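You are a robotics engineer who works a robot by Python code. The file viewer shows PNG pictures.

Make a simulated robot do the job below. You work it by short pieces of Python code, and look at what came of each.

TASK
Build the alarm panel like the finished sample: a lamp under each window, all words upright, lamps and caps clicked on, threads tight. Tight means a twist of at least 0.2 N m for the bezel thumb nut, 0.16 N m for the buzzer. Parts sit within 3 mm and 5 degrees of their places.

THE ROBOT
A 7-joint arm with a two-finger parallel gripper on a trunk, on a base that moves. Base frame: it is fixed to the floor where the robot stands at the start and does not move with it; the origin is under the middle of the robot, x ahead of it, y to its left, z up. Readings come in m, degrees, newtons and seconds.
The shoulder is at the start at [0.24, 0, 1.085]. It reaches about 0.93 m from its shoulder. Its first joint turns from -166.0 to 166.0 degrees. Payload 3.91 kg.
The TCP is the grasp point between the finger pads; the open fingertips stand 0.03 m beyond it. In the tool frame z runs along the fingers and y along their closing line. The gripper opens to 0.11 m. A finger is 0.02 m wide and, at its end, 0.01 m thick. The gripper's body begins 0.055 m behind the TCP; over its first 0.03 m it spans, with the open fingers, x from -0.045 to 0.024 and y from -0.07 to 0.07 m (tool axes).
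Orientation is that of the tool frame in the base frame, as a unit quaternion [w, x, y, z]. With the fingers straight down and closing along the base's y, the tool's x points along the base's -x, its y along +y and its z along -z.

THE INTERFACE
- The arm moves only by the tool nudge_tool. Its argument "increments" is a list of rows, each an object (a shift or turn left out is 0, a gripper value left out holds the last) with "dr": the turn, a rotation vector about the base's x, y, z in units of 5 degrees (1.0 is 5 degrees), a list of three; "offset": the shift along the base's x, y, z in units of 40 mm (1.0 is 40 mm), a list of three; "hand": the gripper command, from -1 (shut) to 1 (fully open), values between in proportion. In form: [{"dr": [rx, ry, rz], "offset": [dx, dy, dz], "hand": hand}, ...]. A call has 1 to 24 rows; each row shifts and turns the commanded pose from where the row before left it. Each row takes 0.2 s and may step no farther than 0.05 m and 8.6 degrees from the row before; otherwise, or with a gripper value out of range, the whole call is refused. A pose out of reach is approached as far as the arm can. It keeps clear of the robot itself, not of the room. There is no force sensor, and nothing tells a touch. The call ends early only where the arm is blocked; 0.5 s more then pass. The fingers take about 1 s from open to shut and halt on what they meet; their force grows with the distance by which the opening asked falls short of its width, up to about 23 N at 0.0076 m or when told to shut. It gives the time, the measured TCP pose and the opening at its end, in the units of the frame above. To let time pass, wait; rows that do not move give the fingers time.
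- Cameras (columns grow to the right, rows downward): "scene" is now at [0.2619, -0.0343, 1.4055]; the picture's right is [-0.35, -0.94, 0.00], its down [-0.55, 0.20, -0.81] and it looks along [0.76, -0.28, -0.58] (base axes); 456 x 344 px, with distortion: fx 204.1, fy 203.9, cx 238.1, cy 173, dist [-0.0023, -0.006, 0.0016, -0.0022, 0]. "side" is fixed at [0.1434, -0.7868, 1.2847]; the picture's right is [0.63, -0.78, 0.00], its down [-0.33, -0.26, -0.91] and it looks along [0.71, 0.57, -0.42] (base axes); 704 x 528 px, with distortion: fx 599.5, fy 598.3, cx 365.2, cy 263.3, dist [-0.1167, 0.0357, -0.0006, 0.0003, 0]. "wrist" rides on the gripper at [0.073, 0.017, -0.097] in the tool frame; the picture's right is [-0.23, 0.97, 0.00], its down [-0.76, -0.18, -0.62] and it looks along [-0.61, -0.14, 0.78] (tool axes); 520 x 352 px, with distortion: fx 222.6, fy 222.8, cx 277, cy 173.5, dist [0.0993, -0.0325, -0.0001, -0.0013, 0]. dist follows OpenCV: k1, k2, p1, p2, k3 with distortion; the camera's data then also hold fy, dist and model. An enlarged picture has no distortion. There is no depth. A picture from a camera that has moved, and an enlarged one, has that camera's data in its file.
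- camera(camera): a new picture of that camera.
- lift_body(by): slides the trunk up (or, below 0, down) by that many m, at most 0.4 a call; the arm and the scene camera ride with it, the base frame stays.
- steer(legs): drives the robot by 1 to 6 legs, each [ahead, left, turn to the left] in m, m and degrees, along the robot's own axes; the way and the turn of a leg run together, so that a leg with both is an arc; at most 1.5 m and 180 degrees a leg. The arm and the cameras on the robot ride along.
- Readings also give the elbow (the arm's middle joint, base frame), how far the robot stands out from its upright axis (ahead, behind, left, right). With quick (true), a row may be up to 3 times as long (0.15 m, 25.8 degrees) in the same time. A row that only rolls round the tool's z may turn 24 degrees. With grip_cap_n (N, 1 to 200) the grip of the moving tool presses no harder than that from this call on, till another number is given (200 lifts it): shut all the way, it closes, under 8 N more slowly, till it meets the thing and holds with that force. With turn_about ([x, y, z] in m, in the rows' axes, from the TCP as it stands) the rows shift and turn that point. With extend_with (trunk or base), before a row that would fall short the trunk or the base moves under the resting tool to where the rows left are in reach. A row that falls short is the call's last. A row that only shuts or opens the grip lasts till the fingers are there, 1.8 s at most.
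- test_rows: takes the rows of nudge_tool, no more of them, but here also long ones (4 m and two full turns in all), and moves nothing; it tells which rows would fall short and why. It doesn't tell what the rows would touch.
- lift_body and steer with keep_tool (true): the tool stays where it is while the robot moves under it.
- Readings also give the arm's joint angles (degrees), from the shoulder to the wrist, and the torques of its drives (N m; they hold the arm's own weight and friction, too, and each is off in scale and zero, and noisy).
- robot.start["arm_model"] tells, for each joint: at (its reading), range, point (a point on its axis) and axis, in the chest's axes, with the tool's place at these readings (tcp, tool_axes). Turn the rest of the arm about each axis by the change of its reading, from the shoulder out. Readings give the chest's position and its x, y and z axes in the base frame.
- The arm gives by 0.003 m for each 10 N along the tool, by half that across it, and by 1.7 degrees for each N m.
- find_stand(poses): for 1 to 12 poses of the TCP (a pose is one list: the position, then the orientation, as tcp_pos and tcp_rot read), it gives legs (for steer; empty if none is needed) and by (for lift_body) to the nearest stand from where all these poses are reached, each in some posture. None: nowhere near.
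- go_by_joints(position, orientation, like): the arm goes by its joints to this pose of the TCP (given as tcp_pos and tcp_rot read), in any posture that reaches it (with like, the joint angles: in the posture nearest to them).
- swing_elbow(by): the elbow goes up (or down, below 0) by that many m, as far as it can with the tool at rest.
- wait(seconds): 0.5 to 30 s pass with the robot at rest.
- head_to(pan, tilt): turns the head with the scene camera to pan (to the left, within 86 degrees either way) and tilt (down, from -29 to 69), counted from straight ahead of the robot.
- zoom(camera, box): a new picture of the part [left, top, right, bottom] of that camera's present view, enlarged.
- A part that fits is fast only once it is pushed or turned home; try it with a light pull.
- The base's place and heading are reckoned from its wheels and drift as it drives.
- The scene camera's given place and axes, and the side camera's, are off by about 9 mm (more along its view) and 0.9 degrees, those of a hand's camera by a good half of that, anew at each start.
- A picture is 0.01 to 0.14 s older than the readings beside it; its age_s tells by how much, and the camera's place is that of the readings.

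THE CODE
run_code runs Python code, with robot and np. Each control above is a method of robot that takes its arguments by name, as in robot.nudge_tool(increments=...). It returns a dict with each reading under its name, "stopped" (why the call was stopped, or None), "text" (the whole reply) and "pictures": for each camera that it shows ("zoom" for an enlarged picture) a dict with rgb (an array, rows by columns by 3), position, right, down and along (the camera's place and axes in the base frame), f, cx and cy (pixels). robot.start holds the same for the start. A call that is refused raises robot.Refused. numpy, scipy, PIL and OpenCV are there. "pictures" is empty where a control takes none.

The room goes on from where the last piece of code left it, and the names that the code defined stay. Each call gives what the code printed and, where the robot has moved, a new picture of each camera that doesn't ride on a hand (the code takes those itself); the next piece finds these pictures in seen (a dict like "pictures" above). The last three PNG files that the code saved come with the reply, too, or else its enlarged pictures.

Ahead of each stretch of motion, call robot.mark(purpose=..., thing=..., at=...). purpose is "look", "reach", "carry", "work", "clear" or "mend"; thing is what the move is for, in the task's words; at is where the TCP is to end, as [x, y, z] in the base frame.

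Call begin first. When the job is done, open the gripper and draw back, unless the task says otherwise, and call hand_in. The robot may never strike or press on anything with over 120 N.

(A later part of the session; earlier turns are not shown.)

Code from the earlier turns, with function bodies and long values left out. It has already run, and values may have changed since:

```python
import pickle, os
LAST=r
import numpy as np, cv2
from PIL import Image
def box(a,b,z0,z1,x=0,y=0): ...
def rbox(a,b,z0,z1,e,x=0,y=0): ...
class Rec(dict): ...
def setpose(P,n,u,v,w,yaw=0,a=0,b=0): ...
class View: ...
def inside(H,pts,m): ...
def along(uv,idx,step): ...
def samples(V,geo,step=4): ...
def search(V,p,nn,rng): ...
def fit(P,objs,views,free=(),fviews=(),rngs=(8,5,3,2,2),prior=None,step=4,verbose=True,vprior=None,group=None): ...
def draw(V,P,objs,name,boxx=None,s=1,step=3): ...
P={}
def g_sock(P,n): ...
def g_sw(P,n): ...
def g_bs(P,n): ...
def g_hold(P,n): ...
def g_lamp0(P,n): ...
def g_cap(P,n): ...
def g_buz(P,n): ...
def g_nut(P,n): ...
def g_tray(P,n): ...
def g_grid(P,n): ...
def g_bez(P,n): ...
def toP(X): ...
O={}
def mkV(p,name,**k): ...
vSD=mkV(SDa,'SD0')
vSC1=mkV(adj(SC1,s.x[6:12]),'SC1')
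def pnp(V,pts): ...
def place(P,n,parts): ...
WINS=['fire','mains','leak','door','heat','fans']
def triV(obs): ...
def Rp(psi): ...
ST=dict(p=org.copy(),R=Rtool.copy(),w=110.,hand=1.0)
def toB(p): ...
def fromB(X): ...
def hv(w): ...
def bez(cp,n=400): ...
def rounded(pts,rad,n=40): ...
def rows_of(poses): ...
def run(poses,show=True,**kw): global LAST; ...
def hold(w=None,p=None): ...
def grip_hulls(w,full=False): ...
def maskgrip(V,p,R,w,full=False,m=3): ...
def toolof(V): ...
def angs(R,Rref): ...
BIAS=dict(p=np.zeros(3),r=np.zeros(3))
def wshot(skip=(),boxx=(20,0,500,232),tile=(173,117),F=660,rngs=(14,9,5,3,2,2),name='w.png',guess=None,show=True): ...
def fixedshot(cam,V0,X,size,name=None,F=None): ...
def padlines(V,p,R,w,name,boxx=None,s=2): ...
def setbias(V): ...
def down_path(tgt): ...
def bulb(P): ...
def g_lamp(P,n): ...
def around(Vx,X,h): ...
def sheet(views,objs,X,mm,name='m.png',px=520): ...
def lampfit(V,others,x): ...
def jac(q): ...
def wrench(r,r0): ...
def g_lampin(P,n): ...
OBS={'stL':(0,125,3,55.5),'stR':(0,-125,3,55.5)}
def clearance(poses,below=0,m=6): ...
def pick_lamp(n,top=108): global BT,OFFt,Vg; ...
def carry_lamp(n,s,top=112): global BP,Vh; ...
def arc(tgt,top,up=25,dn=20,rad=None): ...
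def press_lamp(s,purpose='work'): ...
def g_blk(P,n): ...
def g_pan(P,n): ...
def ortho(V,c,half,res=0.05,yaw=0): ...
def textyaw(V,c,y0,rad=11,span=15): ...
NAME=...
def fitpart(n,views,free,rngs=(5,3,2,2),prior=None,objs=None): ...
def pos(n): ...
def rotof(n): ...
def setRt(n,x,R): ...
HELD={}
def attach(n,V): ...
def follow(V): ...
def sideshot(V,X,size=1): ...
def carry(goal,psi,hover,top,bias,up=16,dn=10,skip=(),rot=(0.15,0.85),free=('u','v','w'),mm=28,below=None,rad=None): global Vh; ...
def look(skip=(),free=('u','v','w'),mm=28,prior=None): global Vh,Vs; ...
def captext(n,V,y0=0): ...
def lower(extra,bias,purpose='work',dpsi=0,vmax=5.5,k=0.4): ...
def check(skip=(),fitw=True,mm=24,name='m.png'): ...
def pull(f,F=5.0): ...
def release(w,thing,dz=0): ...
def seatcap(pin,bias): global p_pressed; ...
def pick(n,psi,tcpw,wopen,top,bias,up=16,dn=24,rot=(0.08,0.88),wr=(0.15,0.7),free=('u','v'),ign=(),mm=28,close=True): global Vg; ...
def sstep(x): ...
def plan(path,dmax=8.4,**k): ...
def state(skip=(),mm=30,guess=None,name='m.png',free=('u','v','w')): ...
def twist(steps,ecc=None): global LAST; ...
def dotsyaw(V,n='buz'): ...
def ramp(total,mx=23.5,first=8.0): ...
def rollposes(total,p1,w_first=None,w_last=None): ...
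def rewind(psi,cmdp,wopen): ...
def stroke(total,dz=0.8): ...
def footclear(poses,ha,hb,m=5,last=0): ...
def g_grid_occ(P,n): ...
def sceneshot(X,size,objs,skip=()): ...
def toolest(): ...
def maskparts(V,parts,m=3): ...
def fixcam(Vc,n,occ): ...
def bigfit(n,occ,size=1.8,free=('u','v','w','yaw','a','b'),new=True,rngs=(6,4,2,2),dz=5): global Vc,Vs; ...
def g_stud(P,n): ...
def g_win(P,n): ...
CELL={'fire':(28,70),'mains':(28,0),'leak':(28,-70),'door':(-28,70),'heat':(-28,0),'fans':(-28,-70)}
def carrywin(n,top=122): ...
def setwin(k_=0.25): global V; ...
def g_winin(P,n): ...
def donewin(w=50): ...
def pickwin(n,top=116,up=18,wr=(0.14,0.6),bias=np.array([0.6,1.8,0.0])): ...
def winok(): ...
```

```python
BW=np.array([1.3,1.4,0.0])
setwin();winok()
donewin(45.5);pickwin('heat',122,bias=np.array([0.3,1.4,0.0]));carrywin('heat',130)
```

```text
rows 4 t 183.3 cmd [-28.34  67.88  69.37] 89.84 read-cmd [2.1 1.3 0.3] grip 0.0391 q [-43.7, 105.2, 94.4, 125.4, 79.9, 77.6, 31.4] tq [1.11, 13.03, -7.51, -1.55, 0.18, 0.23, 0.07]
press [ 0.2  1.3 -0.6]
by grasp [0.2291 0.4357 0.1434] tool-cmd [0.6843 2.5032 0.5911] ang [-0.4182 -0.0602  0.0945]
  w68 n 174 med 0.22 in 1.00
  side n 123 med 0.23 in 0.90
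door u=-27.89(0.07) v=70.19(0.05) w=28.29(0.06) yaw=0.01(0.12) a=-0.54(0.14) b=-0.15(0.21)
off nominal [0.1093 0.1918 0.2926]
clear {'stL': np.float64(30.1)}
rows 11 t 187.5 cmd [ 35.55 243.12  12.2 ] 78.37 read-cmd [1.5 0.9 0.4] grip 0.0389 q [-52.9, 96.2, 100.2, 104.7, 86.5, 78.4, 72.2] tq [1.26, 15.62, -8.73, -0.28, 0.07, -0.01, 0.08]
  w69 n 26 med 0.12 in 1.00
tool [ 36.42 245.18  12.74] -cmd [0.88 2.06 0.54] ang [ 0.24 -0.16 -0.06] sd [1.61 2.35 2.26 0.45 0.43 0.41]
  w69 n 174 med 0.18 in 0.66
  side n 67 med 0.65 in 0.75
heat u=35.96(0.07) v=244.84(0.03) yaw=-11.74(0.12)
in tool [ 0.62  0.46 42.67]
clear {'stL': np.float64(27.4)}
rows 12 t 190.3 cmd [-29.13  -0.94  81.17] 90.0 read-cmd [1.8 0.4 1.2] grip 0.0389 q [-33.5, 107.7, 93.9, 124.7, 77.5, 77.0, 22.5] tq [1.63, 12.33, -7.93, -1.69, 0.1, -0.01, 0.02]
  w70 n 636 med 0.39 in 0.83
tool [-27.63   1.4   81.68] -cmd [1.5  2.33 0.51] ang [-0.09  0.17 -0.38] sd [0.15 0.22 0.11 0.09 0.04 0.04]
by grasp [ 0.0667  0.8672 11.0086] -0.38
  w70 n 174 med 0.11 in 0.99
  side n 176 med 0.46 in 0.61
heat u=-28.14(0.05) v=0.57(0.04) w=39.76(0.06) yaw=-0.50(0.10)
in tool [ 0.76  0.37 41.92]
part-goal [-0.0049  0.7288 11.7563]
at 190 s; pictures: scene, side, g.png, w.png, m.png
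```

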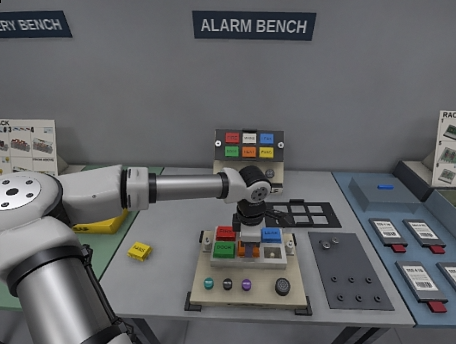

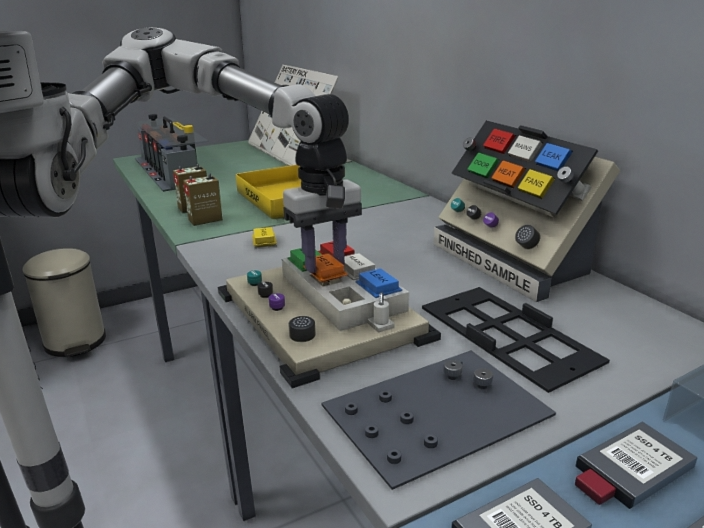

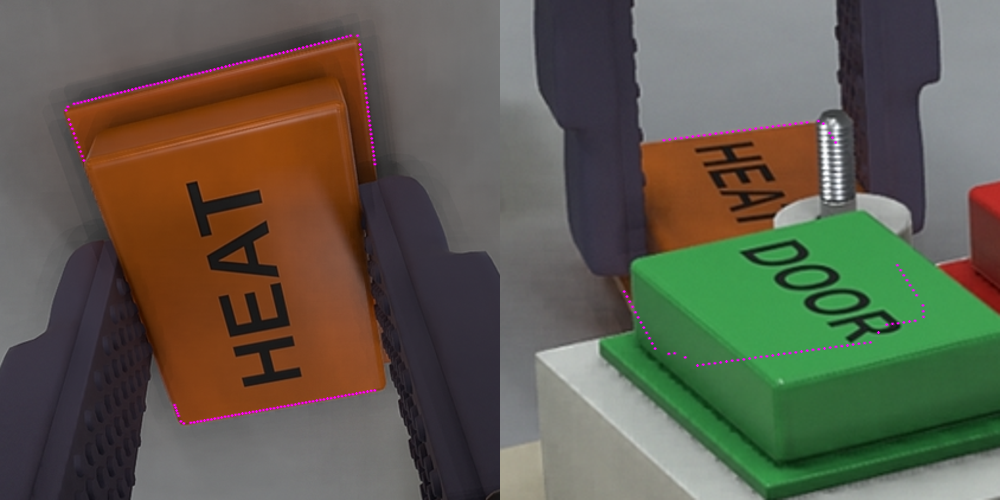

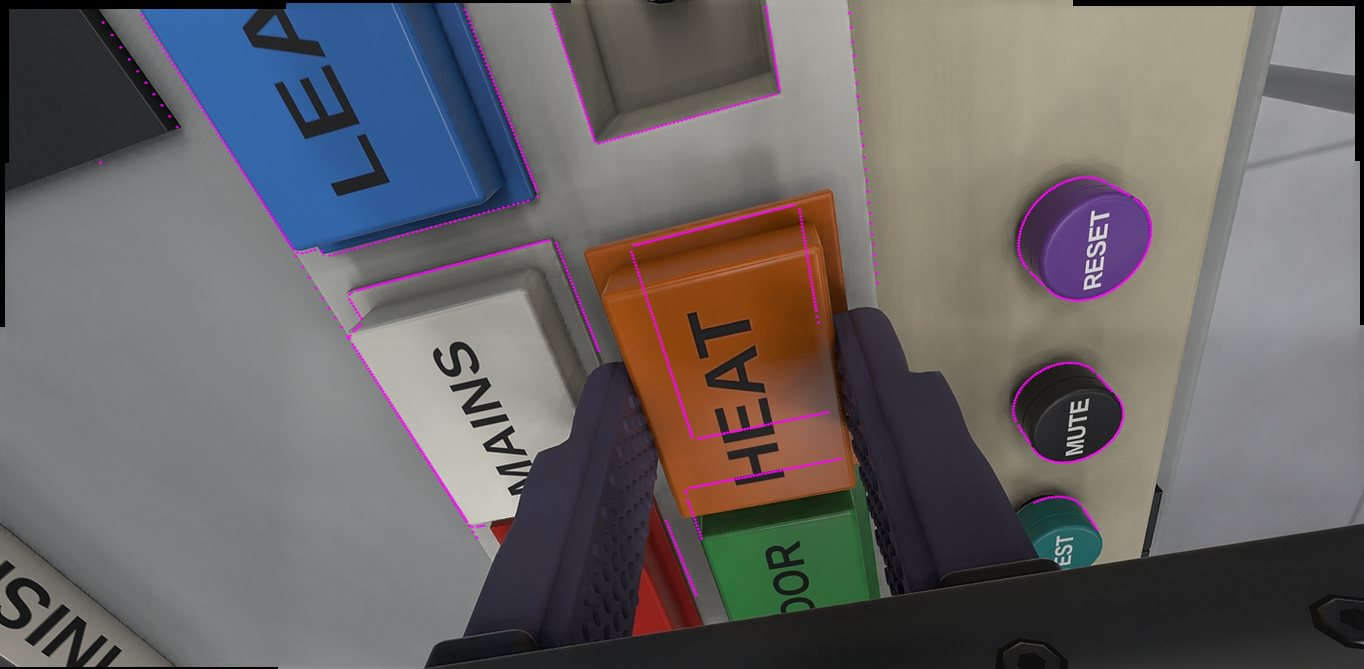

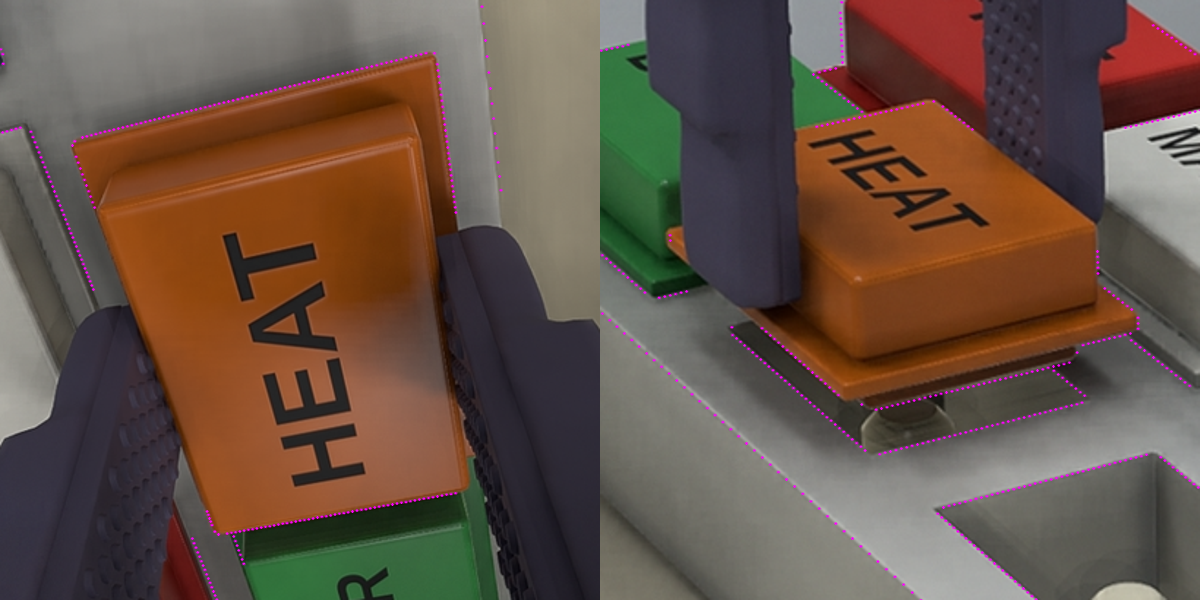

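```python
BW=np.array([1.3,1.6,0.0])
setwin();winok()
donewin(45.5);pickwin('fans',122,bias=np.array([0.4,1.6,0.1]));carrywin('fans',128)
```

```text
rows 4 t 191.2 cmd [-29.08  -1.48  68.97] 90.35 read-cmd [0.9 1.8 1. ] grip 0.0389 q [-33.1, 106.9, 95.5, 124.8, 79.0, 76.0, 21.5] tq [1.04, 11.76, -6.92, -0.89, 0.1, -0.15, 0.01]
press [-0.3 -0.3 -3.5]
by grasp [ 0.3045 -0.0678  0.1272] tool-cmd [1.7339 2.1748 1.0788] ang [-0.2146  0.1534 -0.2613]
  w71 n 175 med 0.06 in 0.99
  side n 146 med 0.69 in 0.65
heat u=-27.76(0.07) v=-0.32(0.05) w=28.20(0.07) yaw=-0.07(0.11) a=-0.38(0.15) b=-0.11(0.20)
off nominal [ 0.2397 -0.3168  0.1999]
clear {'stL': np.float64(35.3)}
rows 15 t 196.3 cmd [ -4.6 343.   12.1] 72.78 read-cmd [ 2.3  2.2 -0.9] grip 0.0393 q [-63.7, 94.7, 99.3, 101.4, 87.1, 79.8, 91.4] tq [1.39, 15.88, -8.89, -0.21, 0.09, -0.02, 0.08]
Traceback (most recent call last):
  File "code77", line 4, in <module>
    donewin(45.5);pickwin('fans',122,bias=np.array([0.4,1.6,0.1]));carrywin('fans',128)
                  ~~~~~~~^^^^^^^^^^^^^^^^^^^^^^^^^^^^^^^^^^^^^^^^^
  File "code73", line 6, in pickwin
    pick(n,90+P[n+'.yaw'],12.2,54,top,bias,up=up,dn=22,wr=wr,free=('u','v','yaw'),mm=45)
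    ~~~~^^^^^^^^^^^^^^^^^^^^^^^^^^^^^^^^^^^^^^^^^^^^^^^^^^^^^^^^^^^^^^^^^^^^^^^^^^^^^^^^
  File "code51", line 8, in pick
    BIAS['p']=bias.copy();Vg=wshot(skip=[n],name=None)
                             ~~~~~^^^^^^^^^^^^^^^^^^^^
  File "code18", line 26, in wshot
    _,sv=fit(P,O,[V],[],[V],rngs=rngs,vprior=(3,0.5),verbose=show)
         ~~~^^^^^^^^^^^^^^^^^^^^^^^^^^^^^^^^^^^^^^^^^^^^^^^^^^^^^^
ValueError: need at least one array to concatenate
at 196 s; pictures: scene, side, m.png
```

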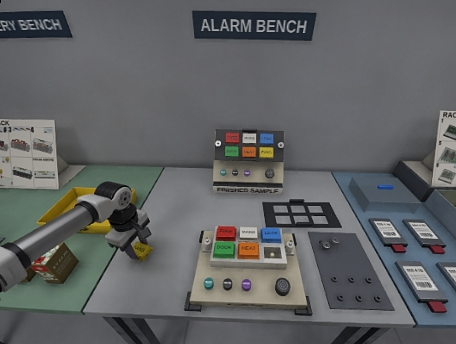

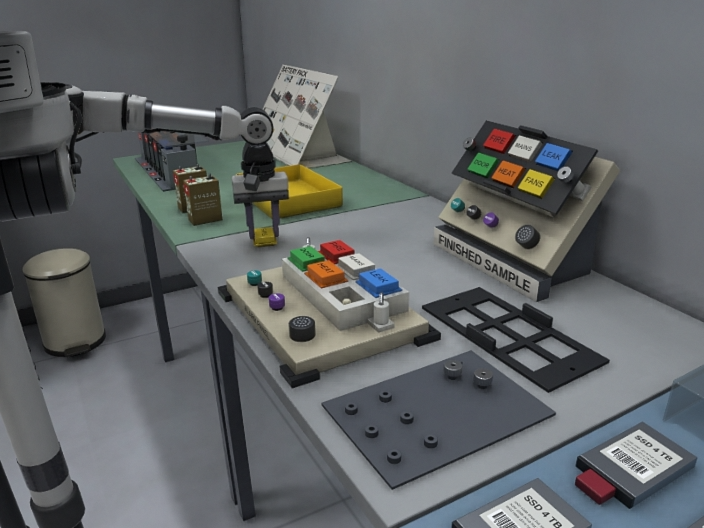

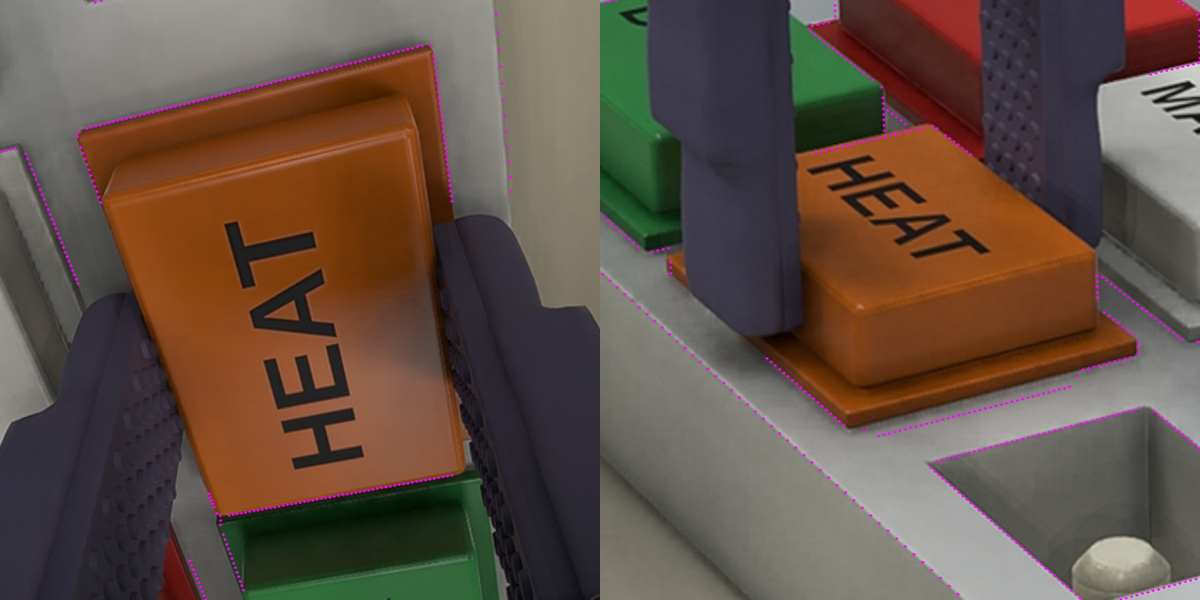

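```python
Vg=wshot(name=None,guess=toolest());attach('fans',Vg);HELD['x'][1]=0.3
carrywin('fans',128)
```

```text
w72 n 145 med 0.05 in 0.99
tool [ -3.35 347.03  11.67] -cmd [ 1.25  4.03 -0.43] ang [ 0.53 -0.2  -0.02] sd [0.87 0.65 0.48 0.32 0.34 0.17]
in tool [ 2.99  0.37 41.58]
clear {'stL': np.float64(30.9)}
rows 15 t 199.7 cmd [-29.13 -68.77  80.08] 90.0 read-cmd [ 3.2  1.  -1.7] grip 0.0393 q [-22.6, 104.7, 93.5, 121.8, 79.2, 79.4, 13.7] tq [1.01, 13.18, -8.41, -0.92, 0.13, -0.1, 0.08]
  w73 n 839 med 0.45 in 0.78
tool [-26.75 -66.69  79.24] -cmd [ 2.38  2.09 -0.84] ang [ 0.22 -0.09 -0.02] sd [0.07 0.11 0.06 0.04 0.02 0.01]
by grasp [1.1489 0.6455 9.6456] -0.02
  w73 n 176 med 0.16 in 0.99
  side n 178 med 0.28 in 0.86
fans u=-27.02(0.05) v=-69.46(0.03) w=37.92(0.05) yaw=0.01(0.09)
in tool [ 2.93  0.33 41.31]
part-goal [1.114  0.7037 9.9153]
at 200 s; pictures: scene, side, w.png, m.png
```

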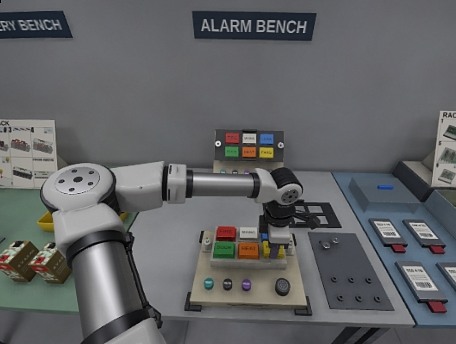

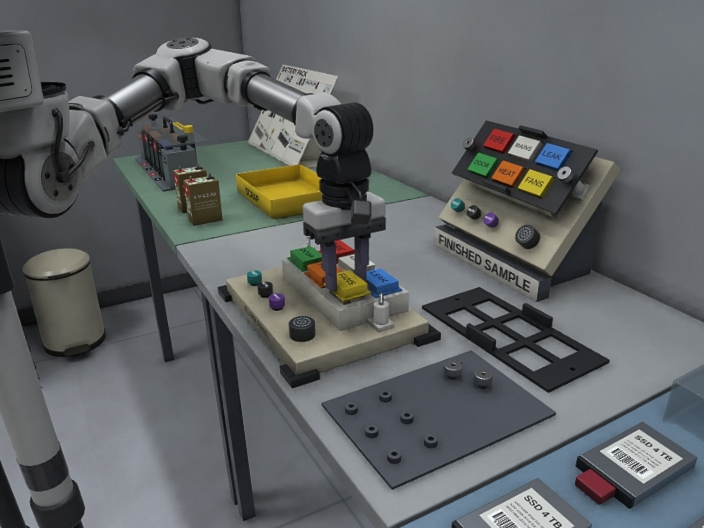

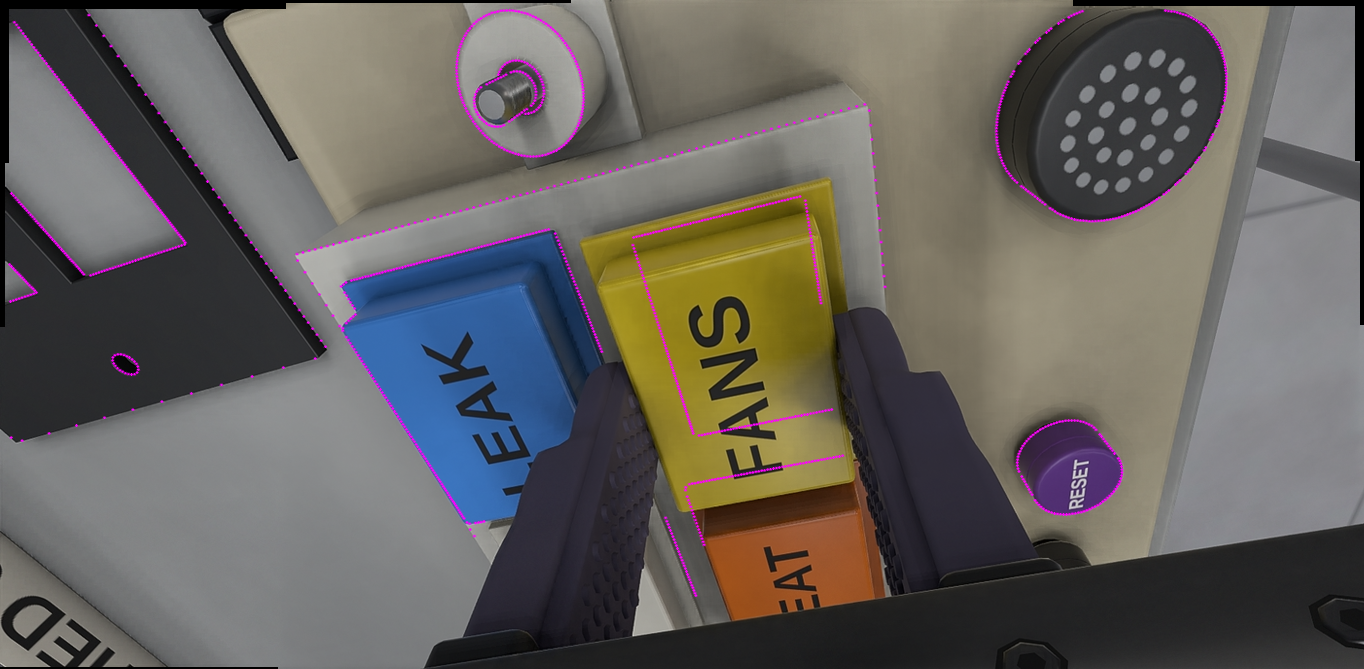

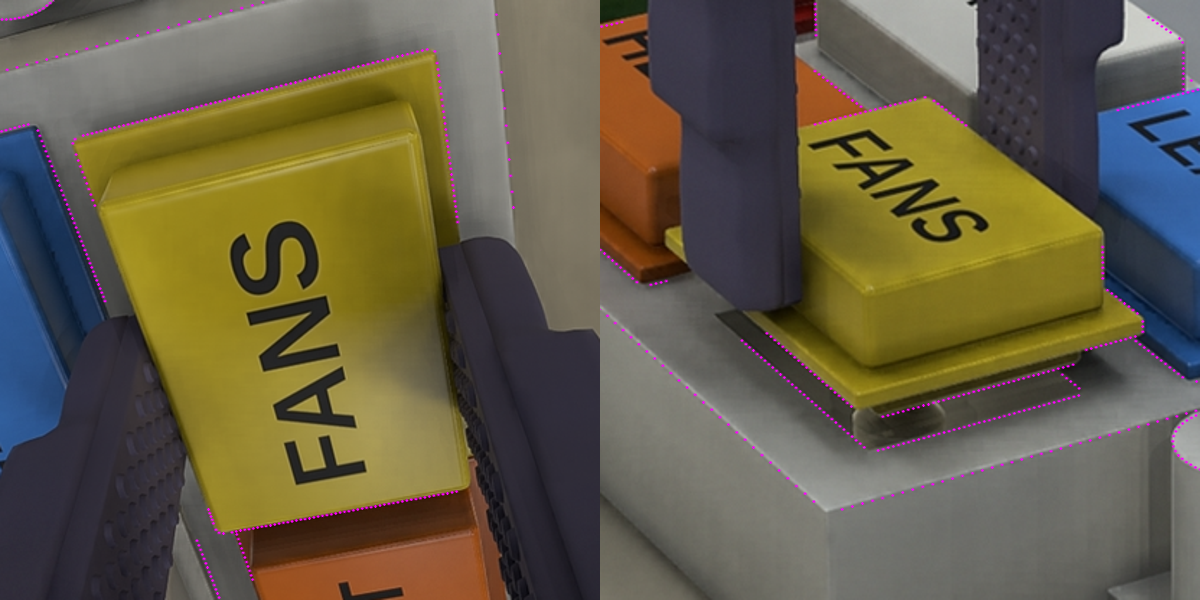

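```python
BW=np.array([1.6,1.7,0.0])
setwin();winok()
```

```text
rows 4 t 200.8 cmd [-30.05 -69.38  69.04] 89.99 read-cmd [2.5 0.2 0.3] grip 0.0393 q [-22.3, 104.1, 94.7, 122.0, 80.4, 78.7, 13.3] tq [1.08, 12.72, -7.96, -1.01, 0.16, -0.08, 0.07]
press [ 0.2  0.  -1.4]
by grasp [ 0.2504 -0.0657  0.641 ] tool-cmd [2.4115 1.9287 0.9194] ang [ 0.2124 -0.1329 -0.0701]
  w74 n 175 med 0.09 in 0.99
  side n 138 med 0.33 in 0.88
fans u=-27.97(0.07) v=-70.18(0.04) w=28.42(0.06) yaw=-0.01(0.11) a=0.15(0.13) b=0.16(0.19)
off nominal [ 0.028  -0.1804  0.4173]
at 201 s; pictures: scene, side, m.png
```

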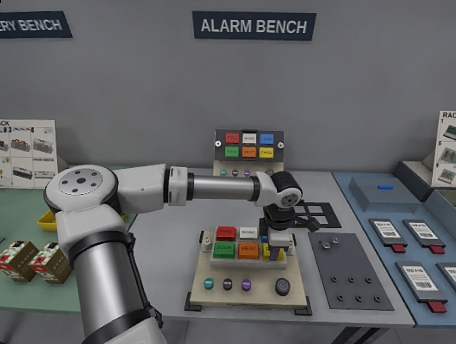

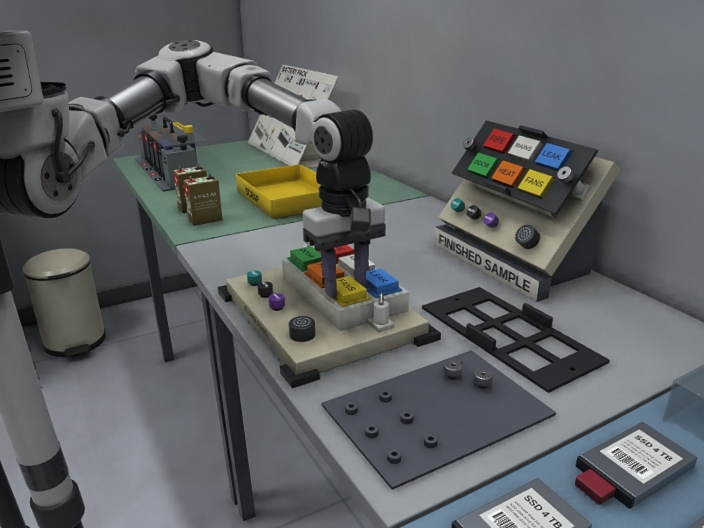

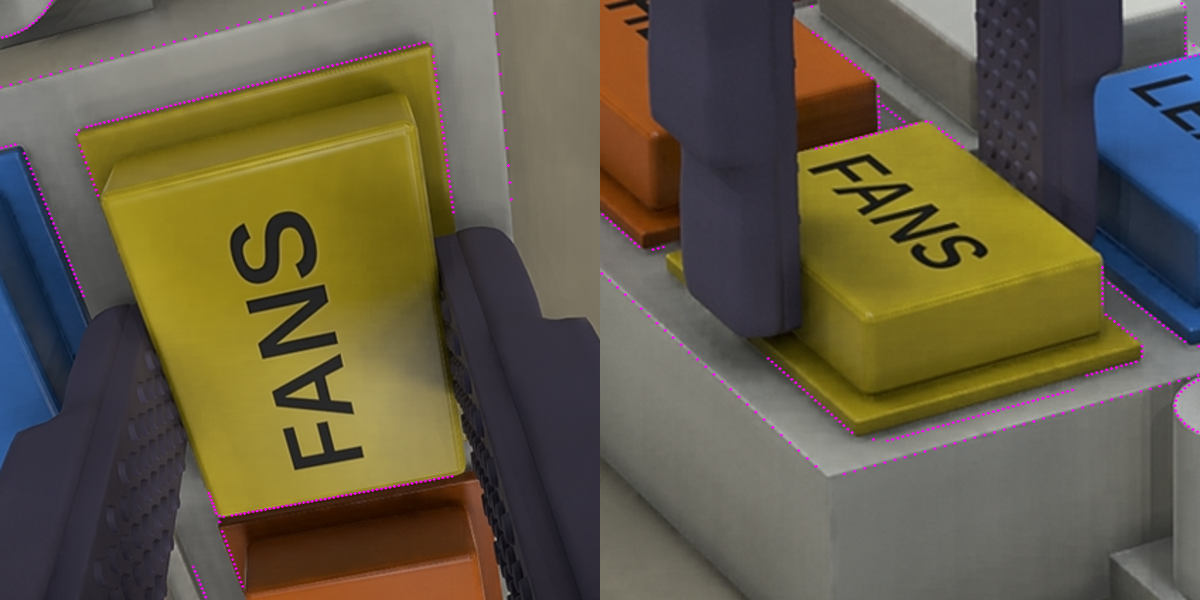

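```python
donewin(45.5)
n='bez';psi=90+P['bez.yaw'];tab=pos('bez')+rotof('bez')@[-60,0,0];x=tab*[1,1,0]+[0,0,-30+15.0+30];BZ=np.array([1.6,1.3,0.1])
tgt=x-Rp(psi)@[0,0.25,0]-BZ+[0,0,19]
ps=plan(arc(tgt,122,up=20,dn=8,rad=(70,90)),psi=psi,w=26,v0=8,v1=6,wr=(0.25,0.7));print(clearance(ps))
assert clearance(ps).get('stR',99)>10
robot.mark(purpose='reach',thing=NAME[n],at=toB(x))
run(ps);BIAS['p']=BZ.copy();V=wshot()
print('tab - tool',tab-V.p)
# the windows, now that the hand is away
Vs=fixedshot('side',vSD,[0,0,45],1.6);Vc=fixedshot('scene',vSC1,[-30,-60,0],2.6)
for Vx in(Vs,Vc): maskgrip(Vx,V.p,V.Rt,26,True)
Vc.skip=set(WINS);fit(P,O,[Vc],[],[Vc],rngs=(5,3,2,2),vprior=(1.5,0.15));Vc.skip=set()
sdv,_=fit(P,O,[Vs,Vc],[n_+'.'+k_ for n_ in WINS+['grid'] for k_ in('u','v','w','yaw')],[],rngs=(3,2,2),prior={n_+'.'+k_:0.5 for n_ in WINS+['grid'] for k_ in('u','v','w','yaw')})
for n_ in WINS: print(n_,np.round(pos(n_)-[*CELL[n_],28],2),round(P[n_+'.yaw'],2))
print('grid',pos('grid'),P['grid.yaw']);Image.fromarray(Vs.rgb).save('s.png')
```

```text
{'stR': np.float64(33.2)}
rows 10 t 204.0 cmd [ 121.87 -207.58   33.9 ] 92.09 read-cmd [ 1.7 -0.8  1.5] grip 0.0265 q [8.7, 97.2, 101.0, 78.4, 80.8, 80.9, 23.9] tq [0.74, 19.27, -8.28, -0.86, 0.18, -0.13, 0.0]
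  w75 n 1149 med 0.20 in 0.85
tool [ 123.86 -206.06   36.43] -cmd [1.99 1.52 2.53] ang [-0.04 -0.05 -0.21] sd [0.12 0.12 0.1  0.04 0.04 0.02]
tab - tool [ -0.6377  -0.2308 -66.3668]
  scene n 1329 med 0.21 in 0.93
  side n 915 med 0.18 in 0.99
  scene n 632 med 0.27 in 0.97
fire [ 0.92 -0.1   0.05] 0.07
mains [0.57 0.12 0.24] 0.22
leak [0.72 0.19 0.14] 0.08
door [0.41 0.35 0.12] 0.14
heat [0.25 0.27 0.18] 0.38
fans [ 0.41 -0.02  0.11] 0.2
grid [0.0978 0.0136 0.1037] -0.028628058745556222
at 204 s; pictures: scene, side, w.png, s.png
```

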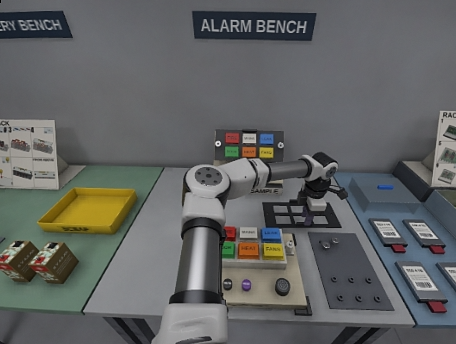

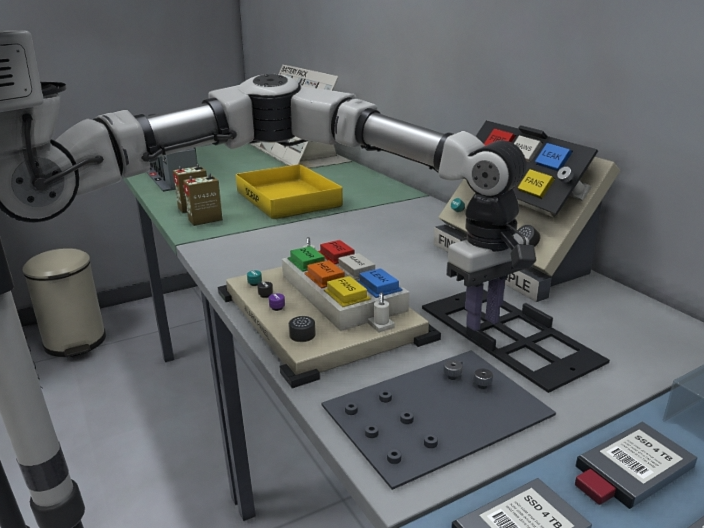

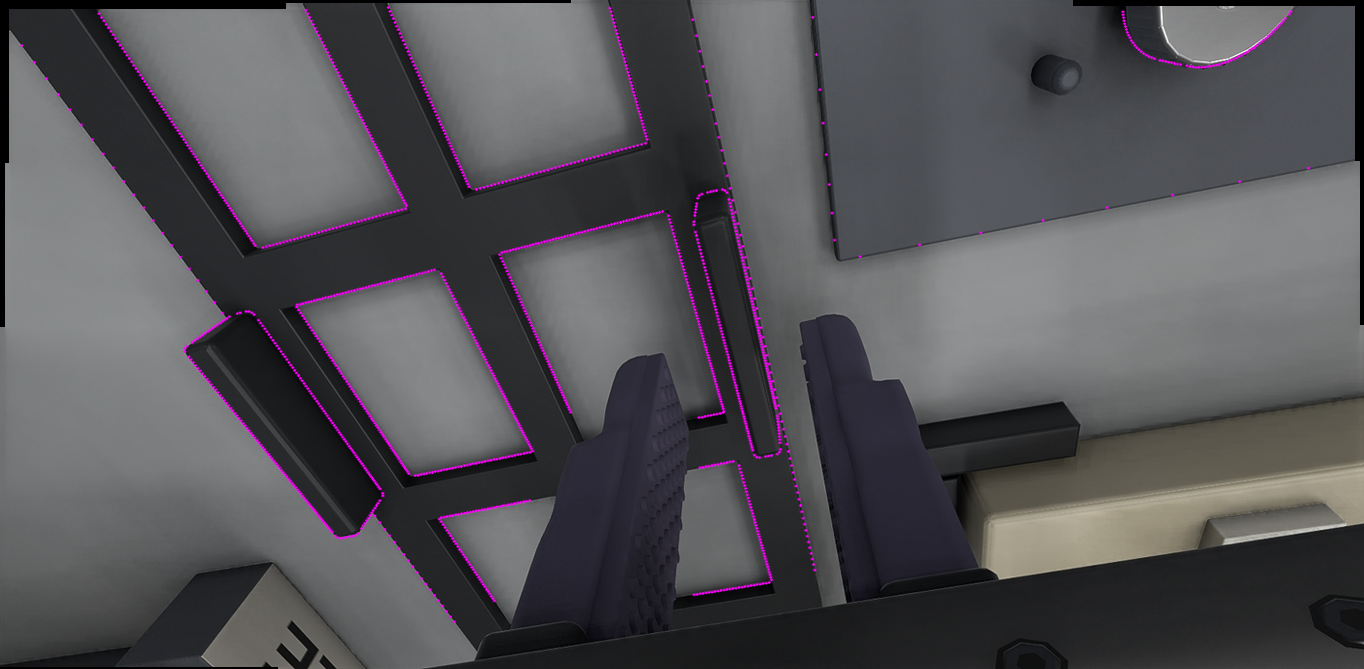

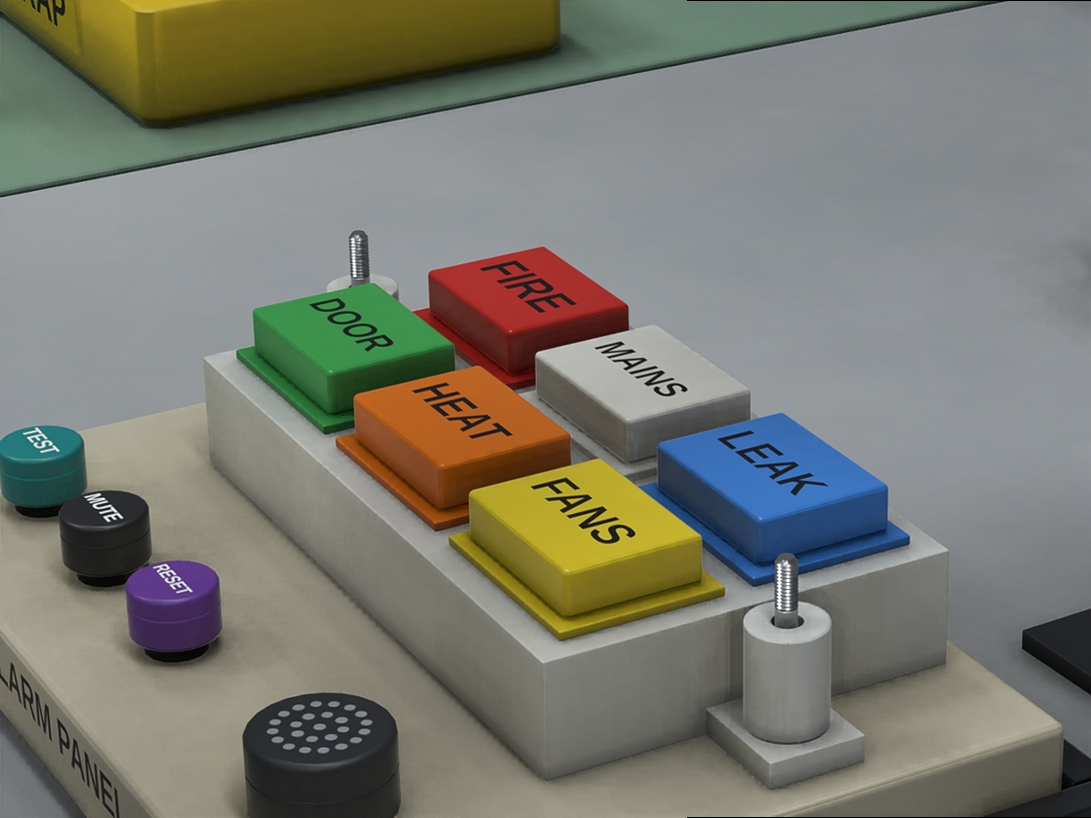

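```python
b=V.p-V.cmd[0];be=0.65*b+0.35*np.array([1.6,1.3,0.4])
tgt=tab*[1,1,0]+[0,0,14.8]-ST['R']@[0,0.25,0]-be
run(plan(down_path(tgt),w=18,psi=ST['psi']+0.15,vmax=12,acc=7,v1=4));BIAS['p']=be;V=wshot(name=None)
print('tip above bezel bottom',V.p[2]-30-P['T'],'tab - tool',tab-V.p)
```

```text
rows 3 t 204.8 cmd [ 121.62 -207.72   13.02] 92.24 read-cmd [3.8 0.8 1.2] grip 0.0186 q [8.8, 95.5, 102.3, 78.2, 82.1, 79.3, 23.8] tq [1.35, 19.11, -8.54, -0.82, 0.15, -0.1, 0.03]
  w76 n 1078 med 0.28 in 0.91
tool [ 123.76 -205.2    14.21] -cmd [2.14 2.52 1.2 ] ang [ 0.09 -0.22 -0.27] sd [0.08 0.1  0.08 0.03 0.03 0.02]
tip above bezel bottom 14.15221914270494 tab - tool [ -0.5361  -1.0894 -44.1522]
at 205 s; pictures: scene, side, 1329_zoom.png, 1330_zoom.png, 1331_zoom.png
```

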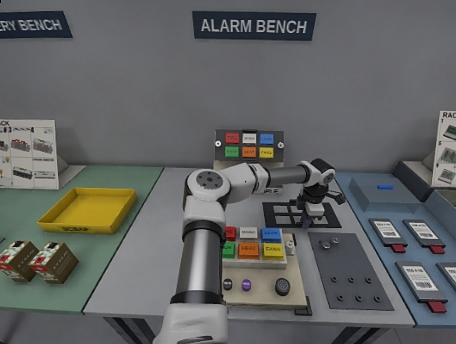

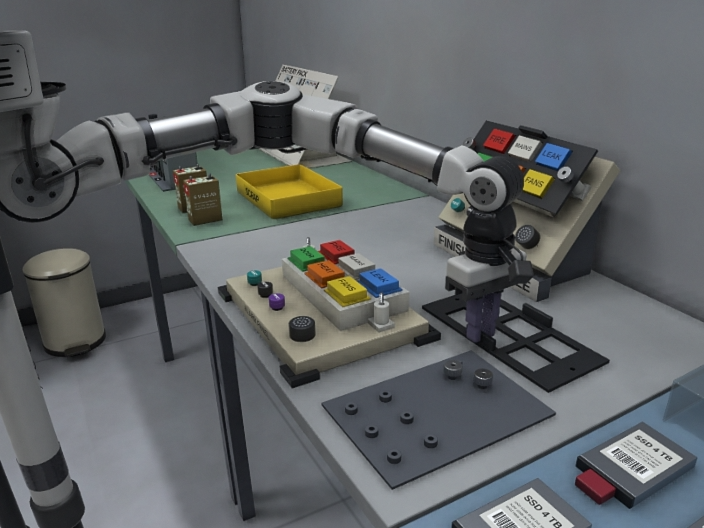

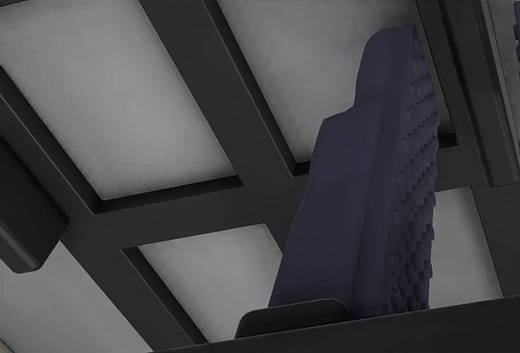

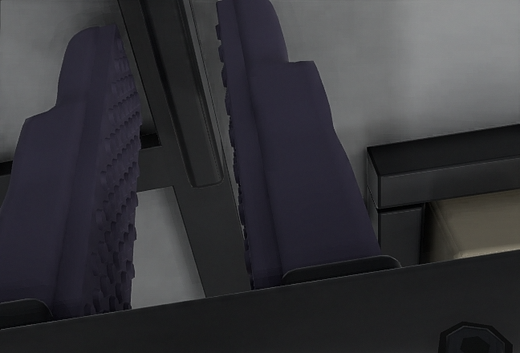

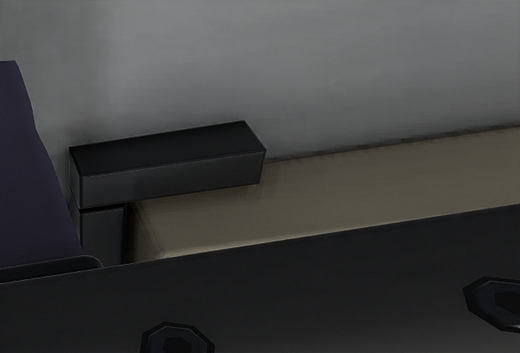

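```python
r_pre=LAST
run([hold(w=0)]);attach('bez',V);x_grasp=HELD['x'].copy()
robot.mark(purpose='carry',thing='bezel',at=toB([-60,0,81.2]))
r=run([hold(p=ST['p']+[0,0,z]) for z in(2,6,11,14)]);print(wrench(r,r_pre))
def g_bez_occ(P,n): return place(P,n,[('occ',box(P['za'],P['zb'],0,P['zh']))]+[('occ',box(4,31,0,25,sg*60,0)) for sg in(1,-1)])
V=wshot(skip=['bez'],name=None,guess=toolest());follow(V)
Vs=fixedshot('side',vSD,pos('bez')+[0,0,5],1.9);maskgrip(Vs,V.p,V.Rt,V.gw,True)
fitpart('bez',[V,Vs],('u','v','w','yaw','a','b'),rngs=(12,8,5,3,2,2));attach('bez',V)
V.skip=set();draw(V,P,{'bez':g_bez},'w.png');draw(Vs,P,{'bez':g_bez},'s.png')
```

```text
rows 1 t 205.6 cmd [ 121.62 -207.72   13.02] 92.24 read-cmd [3.7 0.7 1.3] grip 0.0077 q [8.8, 95.5, 102.3, 78.3, 82.1, 79.3, 23.4] tq [1.33, 18.94, -8.5, -1.02, 0.06, 0.01, 0.07]
in tool [  1.01 -59.25  44.38]
rows 4 t 206.7 cmd [ 121.62 -207.72   27.02] 92.24 read-cmd [ 2.2 -0.6  1.6] grip 0.0076 q [8.6, 96.6, 101.4, 78.5, 81.2, 80.4, 23.5] tq [1.32, 19.46, -8.76, -1.09, 0.11, 0.0, 0.07]
(array([-0.1,  0.3,  0.9]), array([ 0.12, -0.08,  0.02, -0.2 , -0.05,  0.02,  0.04]), array([ 1.16, -0.42,  0.82,  0.17,  0.36, -0.04]))
  w77 n 52 med 0.38 in 0.79
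tool [ 122.57 -204.67   27.25] -cmd [0.95 3.05 0.24] ang [ 0.11 -0.06 -0.09] sd [1.16 0.83 0.51 0.3  0.4  0.28]
  w77 n 1169 med 0.29 in 0.84
  side n 1046 med 0.29 in 0.87
bez u=181.99(0.03) v=-203.62(0.03) w=-16.64(0.03) yaw=1.98(0.03) a=-0.28(0.03) b=0.36(0.02)
in tool [  1.26 -59.36  43.96]
at 207 s; pictures: scene, side, w.png, s.png
```

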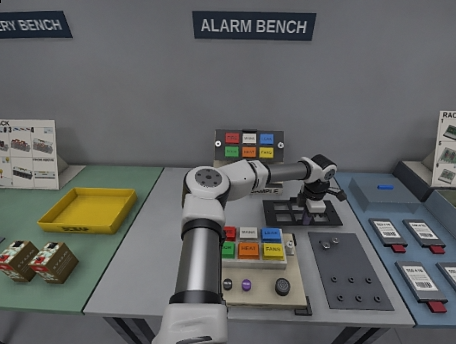

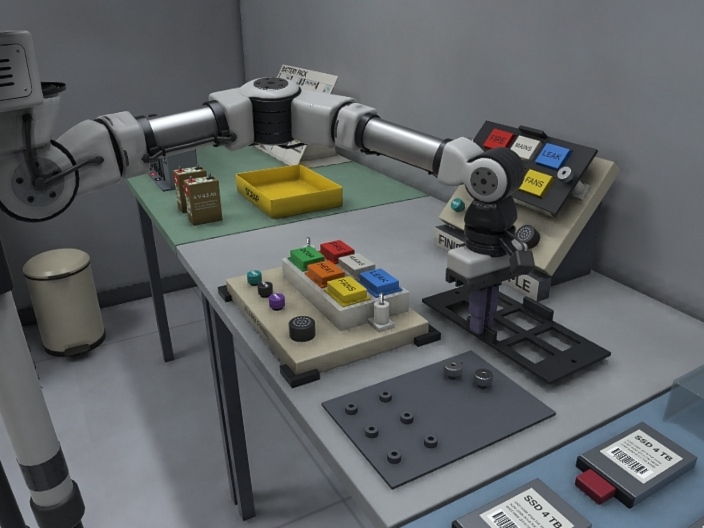

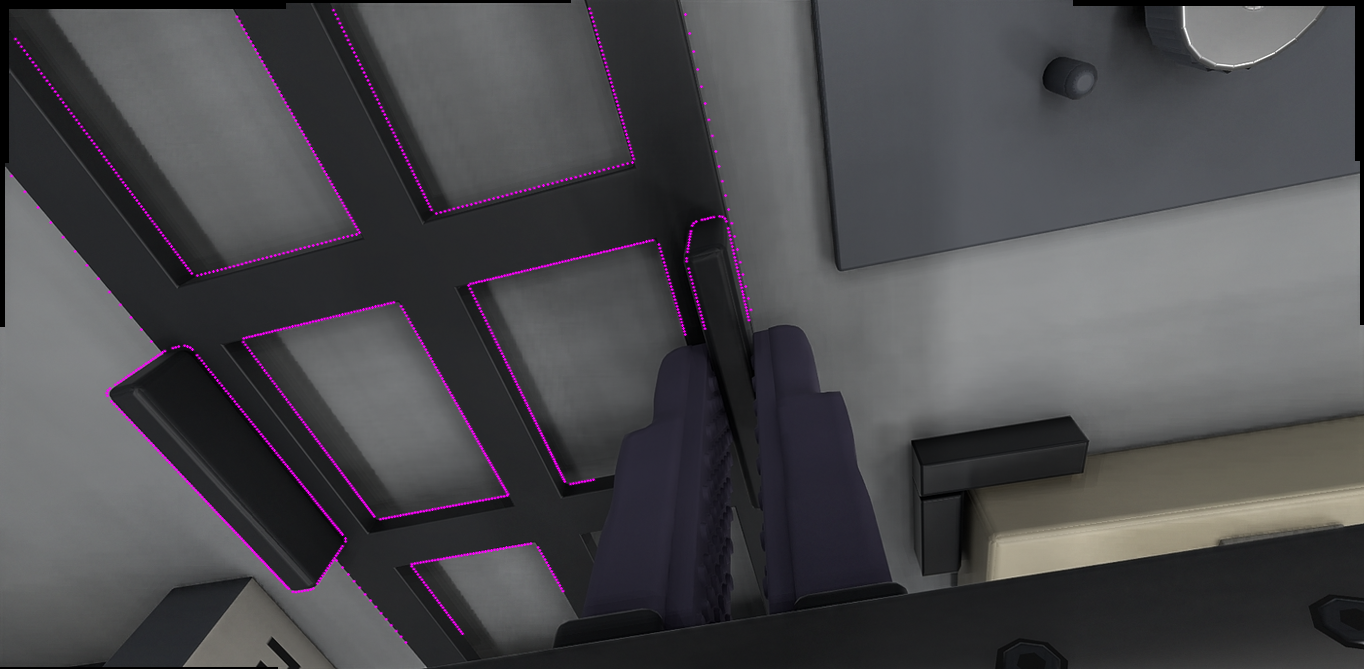

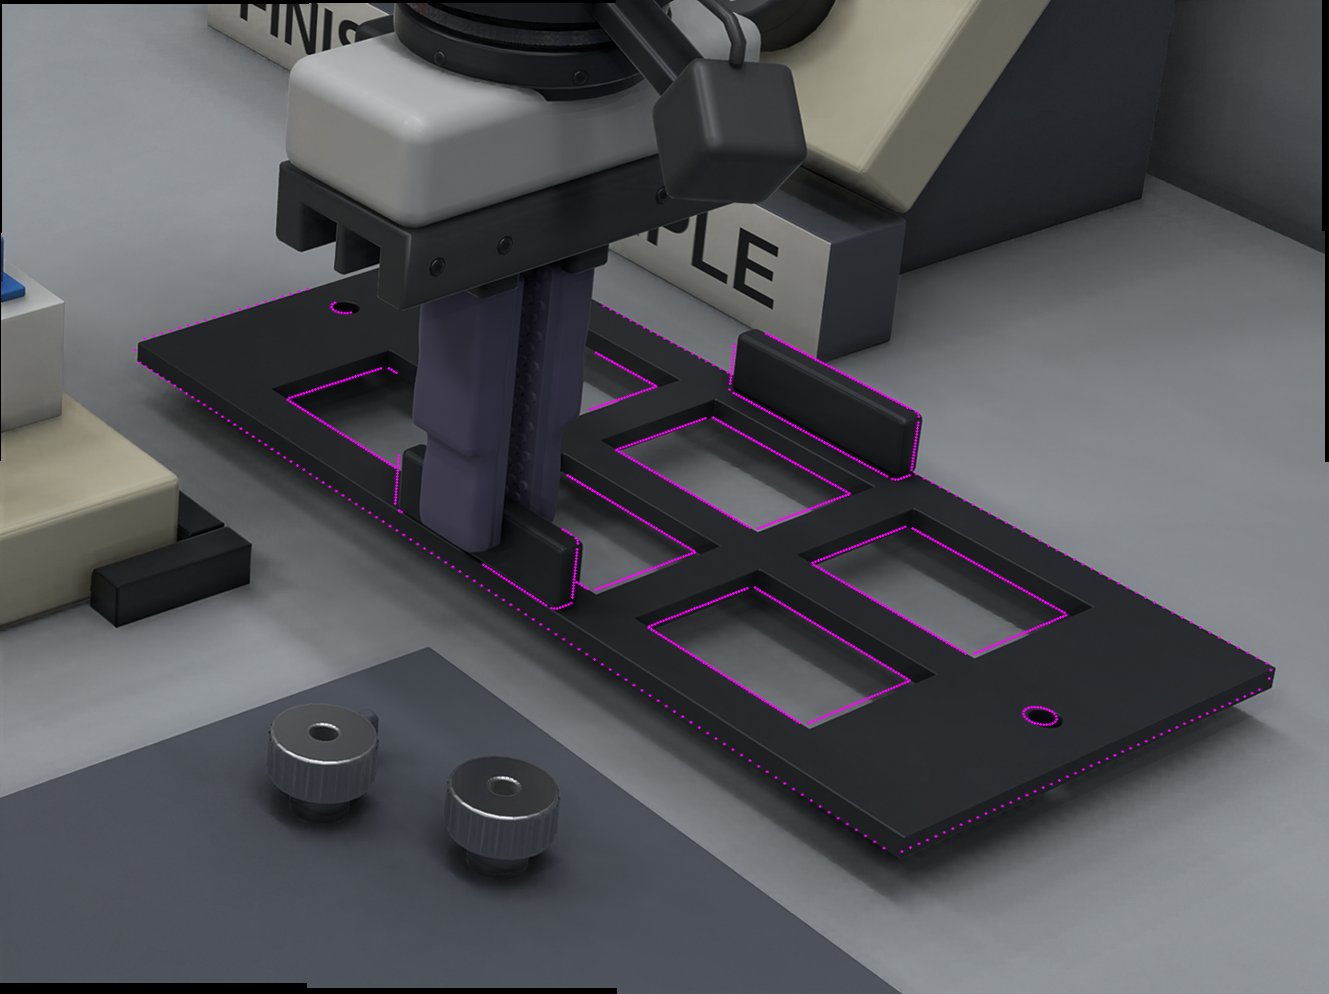

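```python
for n_ in WINS: OBS[n_]=(*CELL[n_],36,51)
HELD['goal']=np.array([0.2,0,37.]);psi=ST['psi']-P['bez.yaw']
seat=HELD['goal']-Rp(psi)@HELD['x'];BZp=np.array([1.4,1.8,0.0])
p=ST['p'].copy();tg=seat+[0,0,23.5]-BZp;top=tg[2]+17
path=rounded([p,[p[0],p[1],top],[tg[0],tg[1],top],tg],[(62,70),(45,15)])
ps=plan(path,psi=psi,vmax=28,acc=7,v0=4,v1=4,rot=(0.3,0.85));c=footclear(ps,64,140,last=3);print(len(ps),c);assert min(c.values())>7
r=run(ps);rh=r
setRt('bez',toolest()+ST['R']@HELD['x'],ST['R']@HELD['R'])
bigfit('bez',g_bez_occ,size=2.0,dz=-10);draw(Vs,P,{'bez':g_bez},'s.png');draw(Vc,P,{'bez':g_bez},'c.png')
print('bias',pos('bez')-(ST['p']+ST['R']@HELD['x']))
```

```text
17 {'stL': 10.9, 'stR': 10.9, 'fire': 15.4, 'mains': 15.4, 'leak': 15.4, 'door': 15.4, 'heat': 15.4, 'fans': 15.4}
rows 17 t 210.5 cmd [-60.57  -0.8  104.46] 90.25 read-cmd [ 2.4  1.2 -0.1] grip 0.0076 q [-36.9, 106.4, 87.9, 130.1, 76.2, 81.0, 18.5] tq [1.2, 11.89, -8.27, -1.61, 0.19, -0.11, 0.02]
  scene n 854 med 0.20 in 0.92
cam shift [ 0.4524  0.5106 -0.8065] [[0.502  0.5106 0.3792 0.0494 0.0391 0.0272]]
  side n 1523 med 0.17 in 0.93
  scene n 575 med 0.58 in 0.93
bez u=0.74(0.05) v=1.05(0.08) w=60.75(0.04) yaw=0.53(0.02) a=-0.24(0.01) b=0.13(0.02)
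hole 1 [-0.43  1.04 60.23]
hole -1 [ 1.9   1.05 61.26]
bias [1.9378 2.8472 0.2467]
at 211 s; pictures: scene, side, s.png, c.png
```

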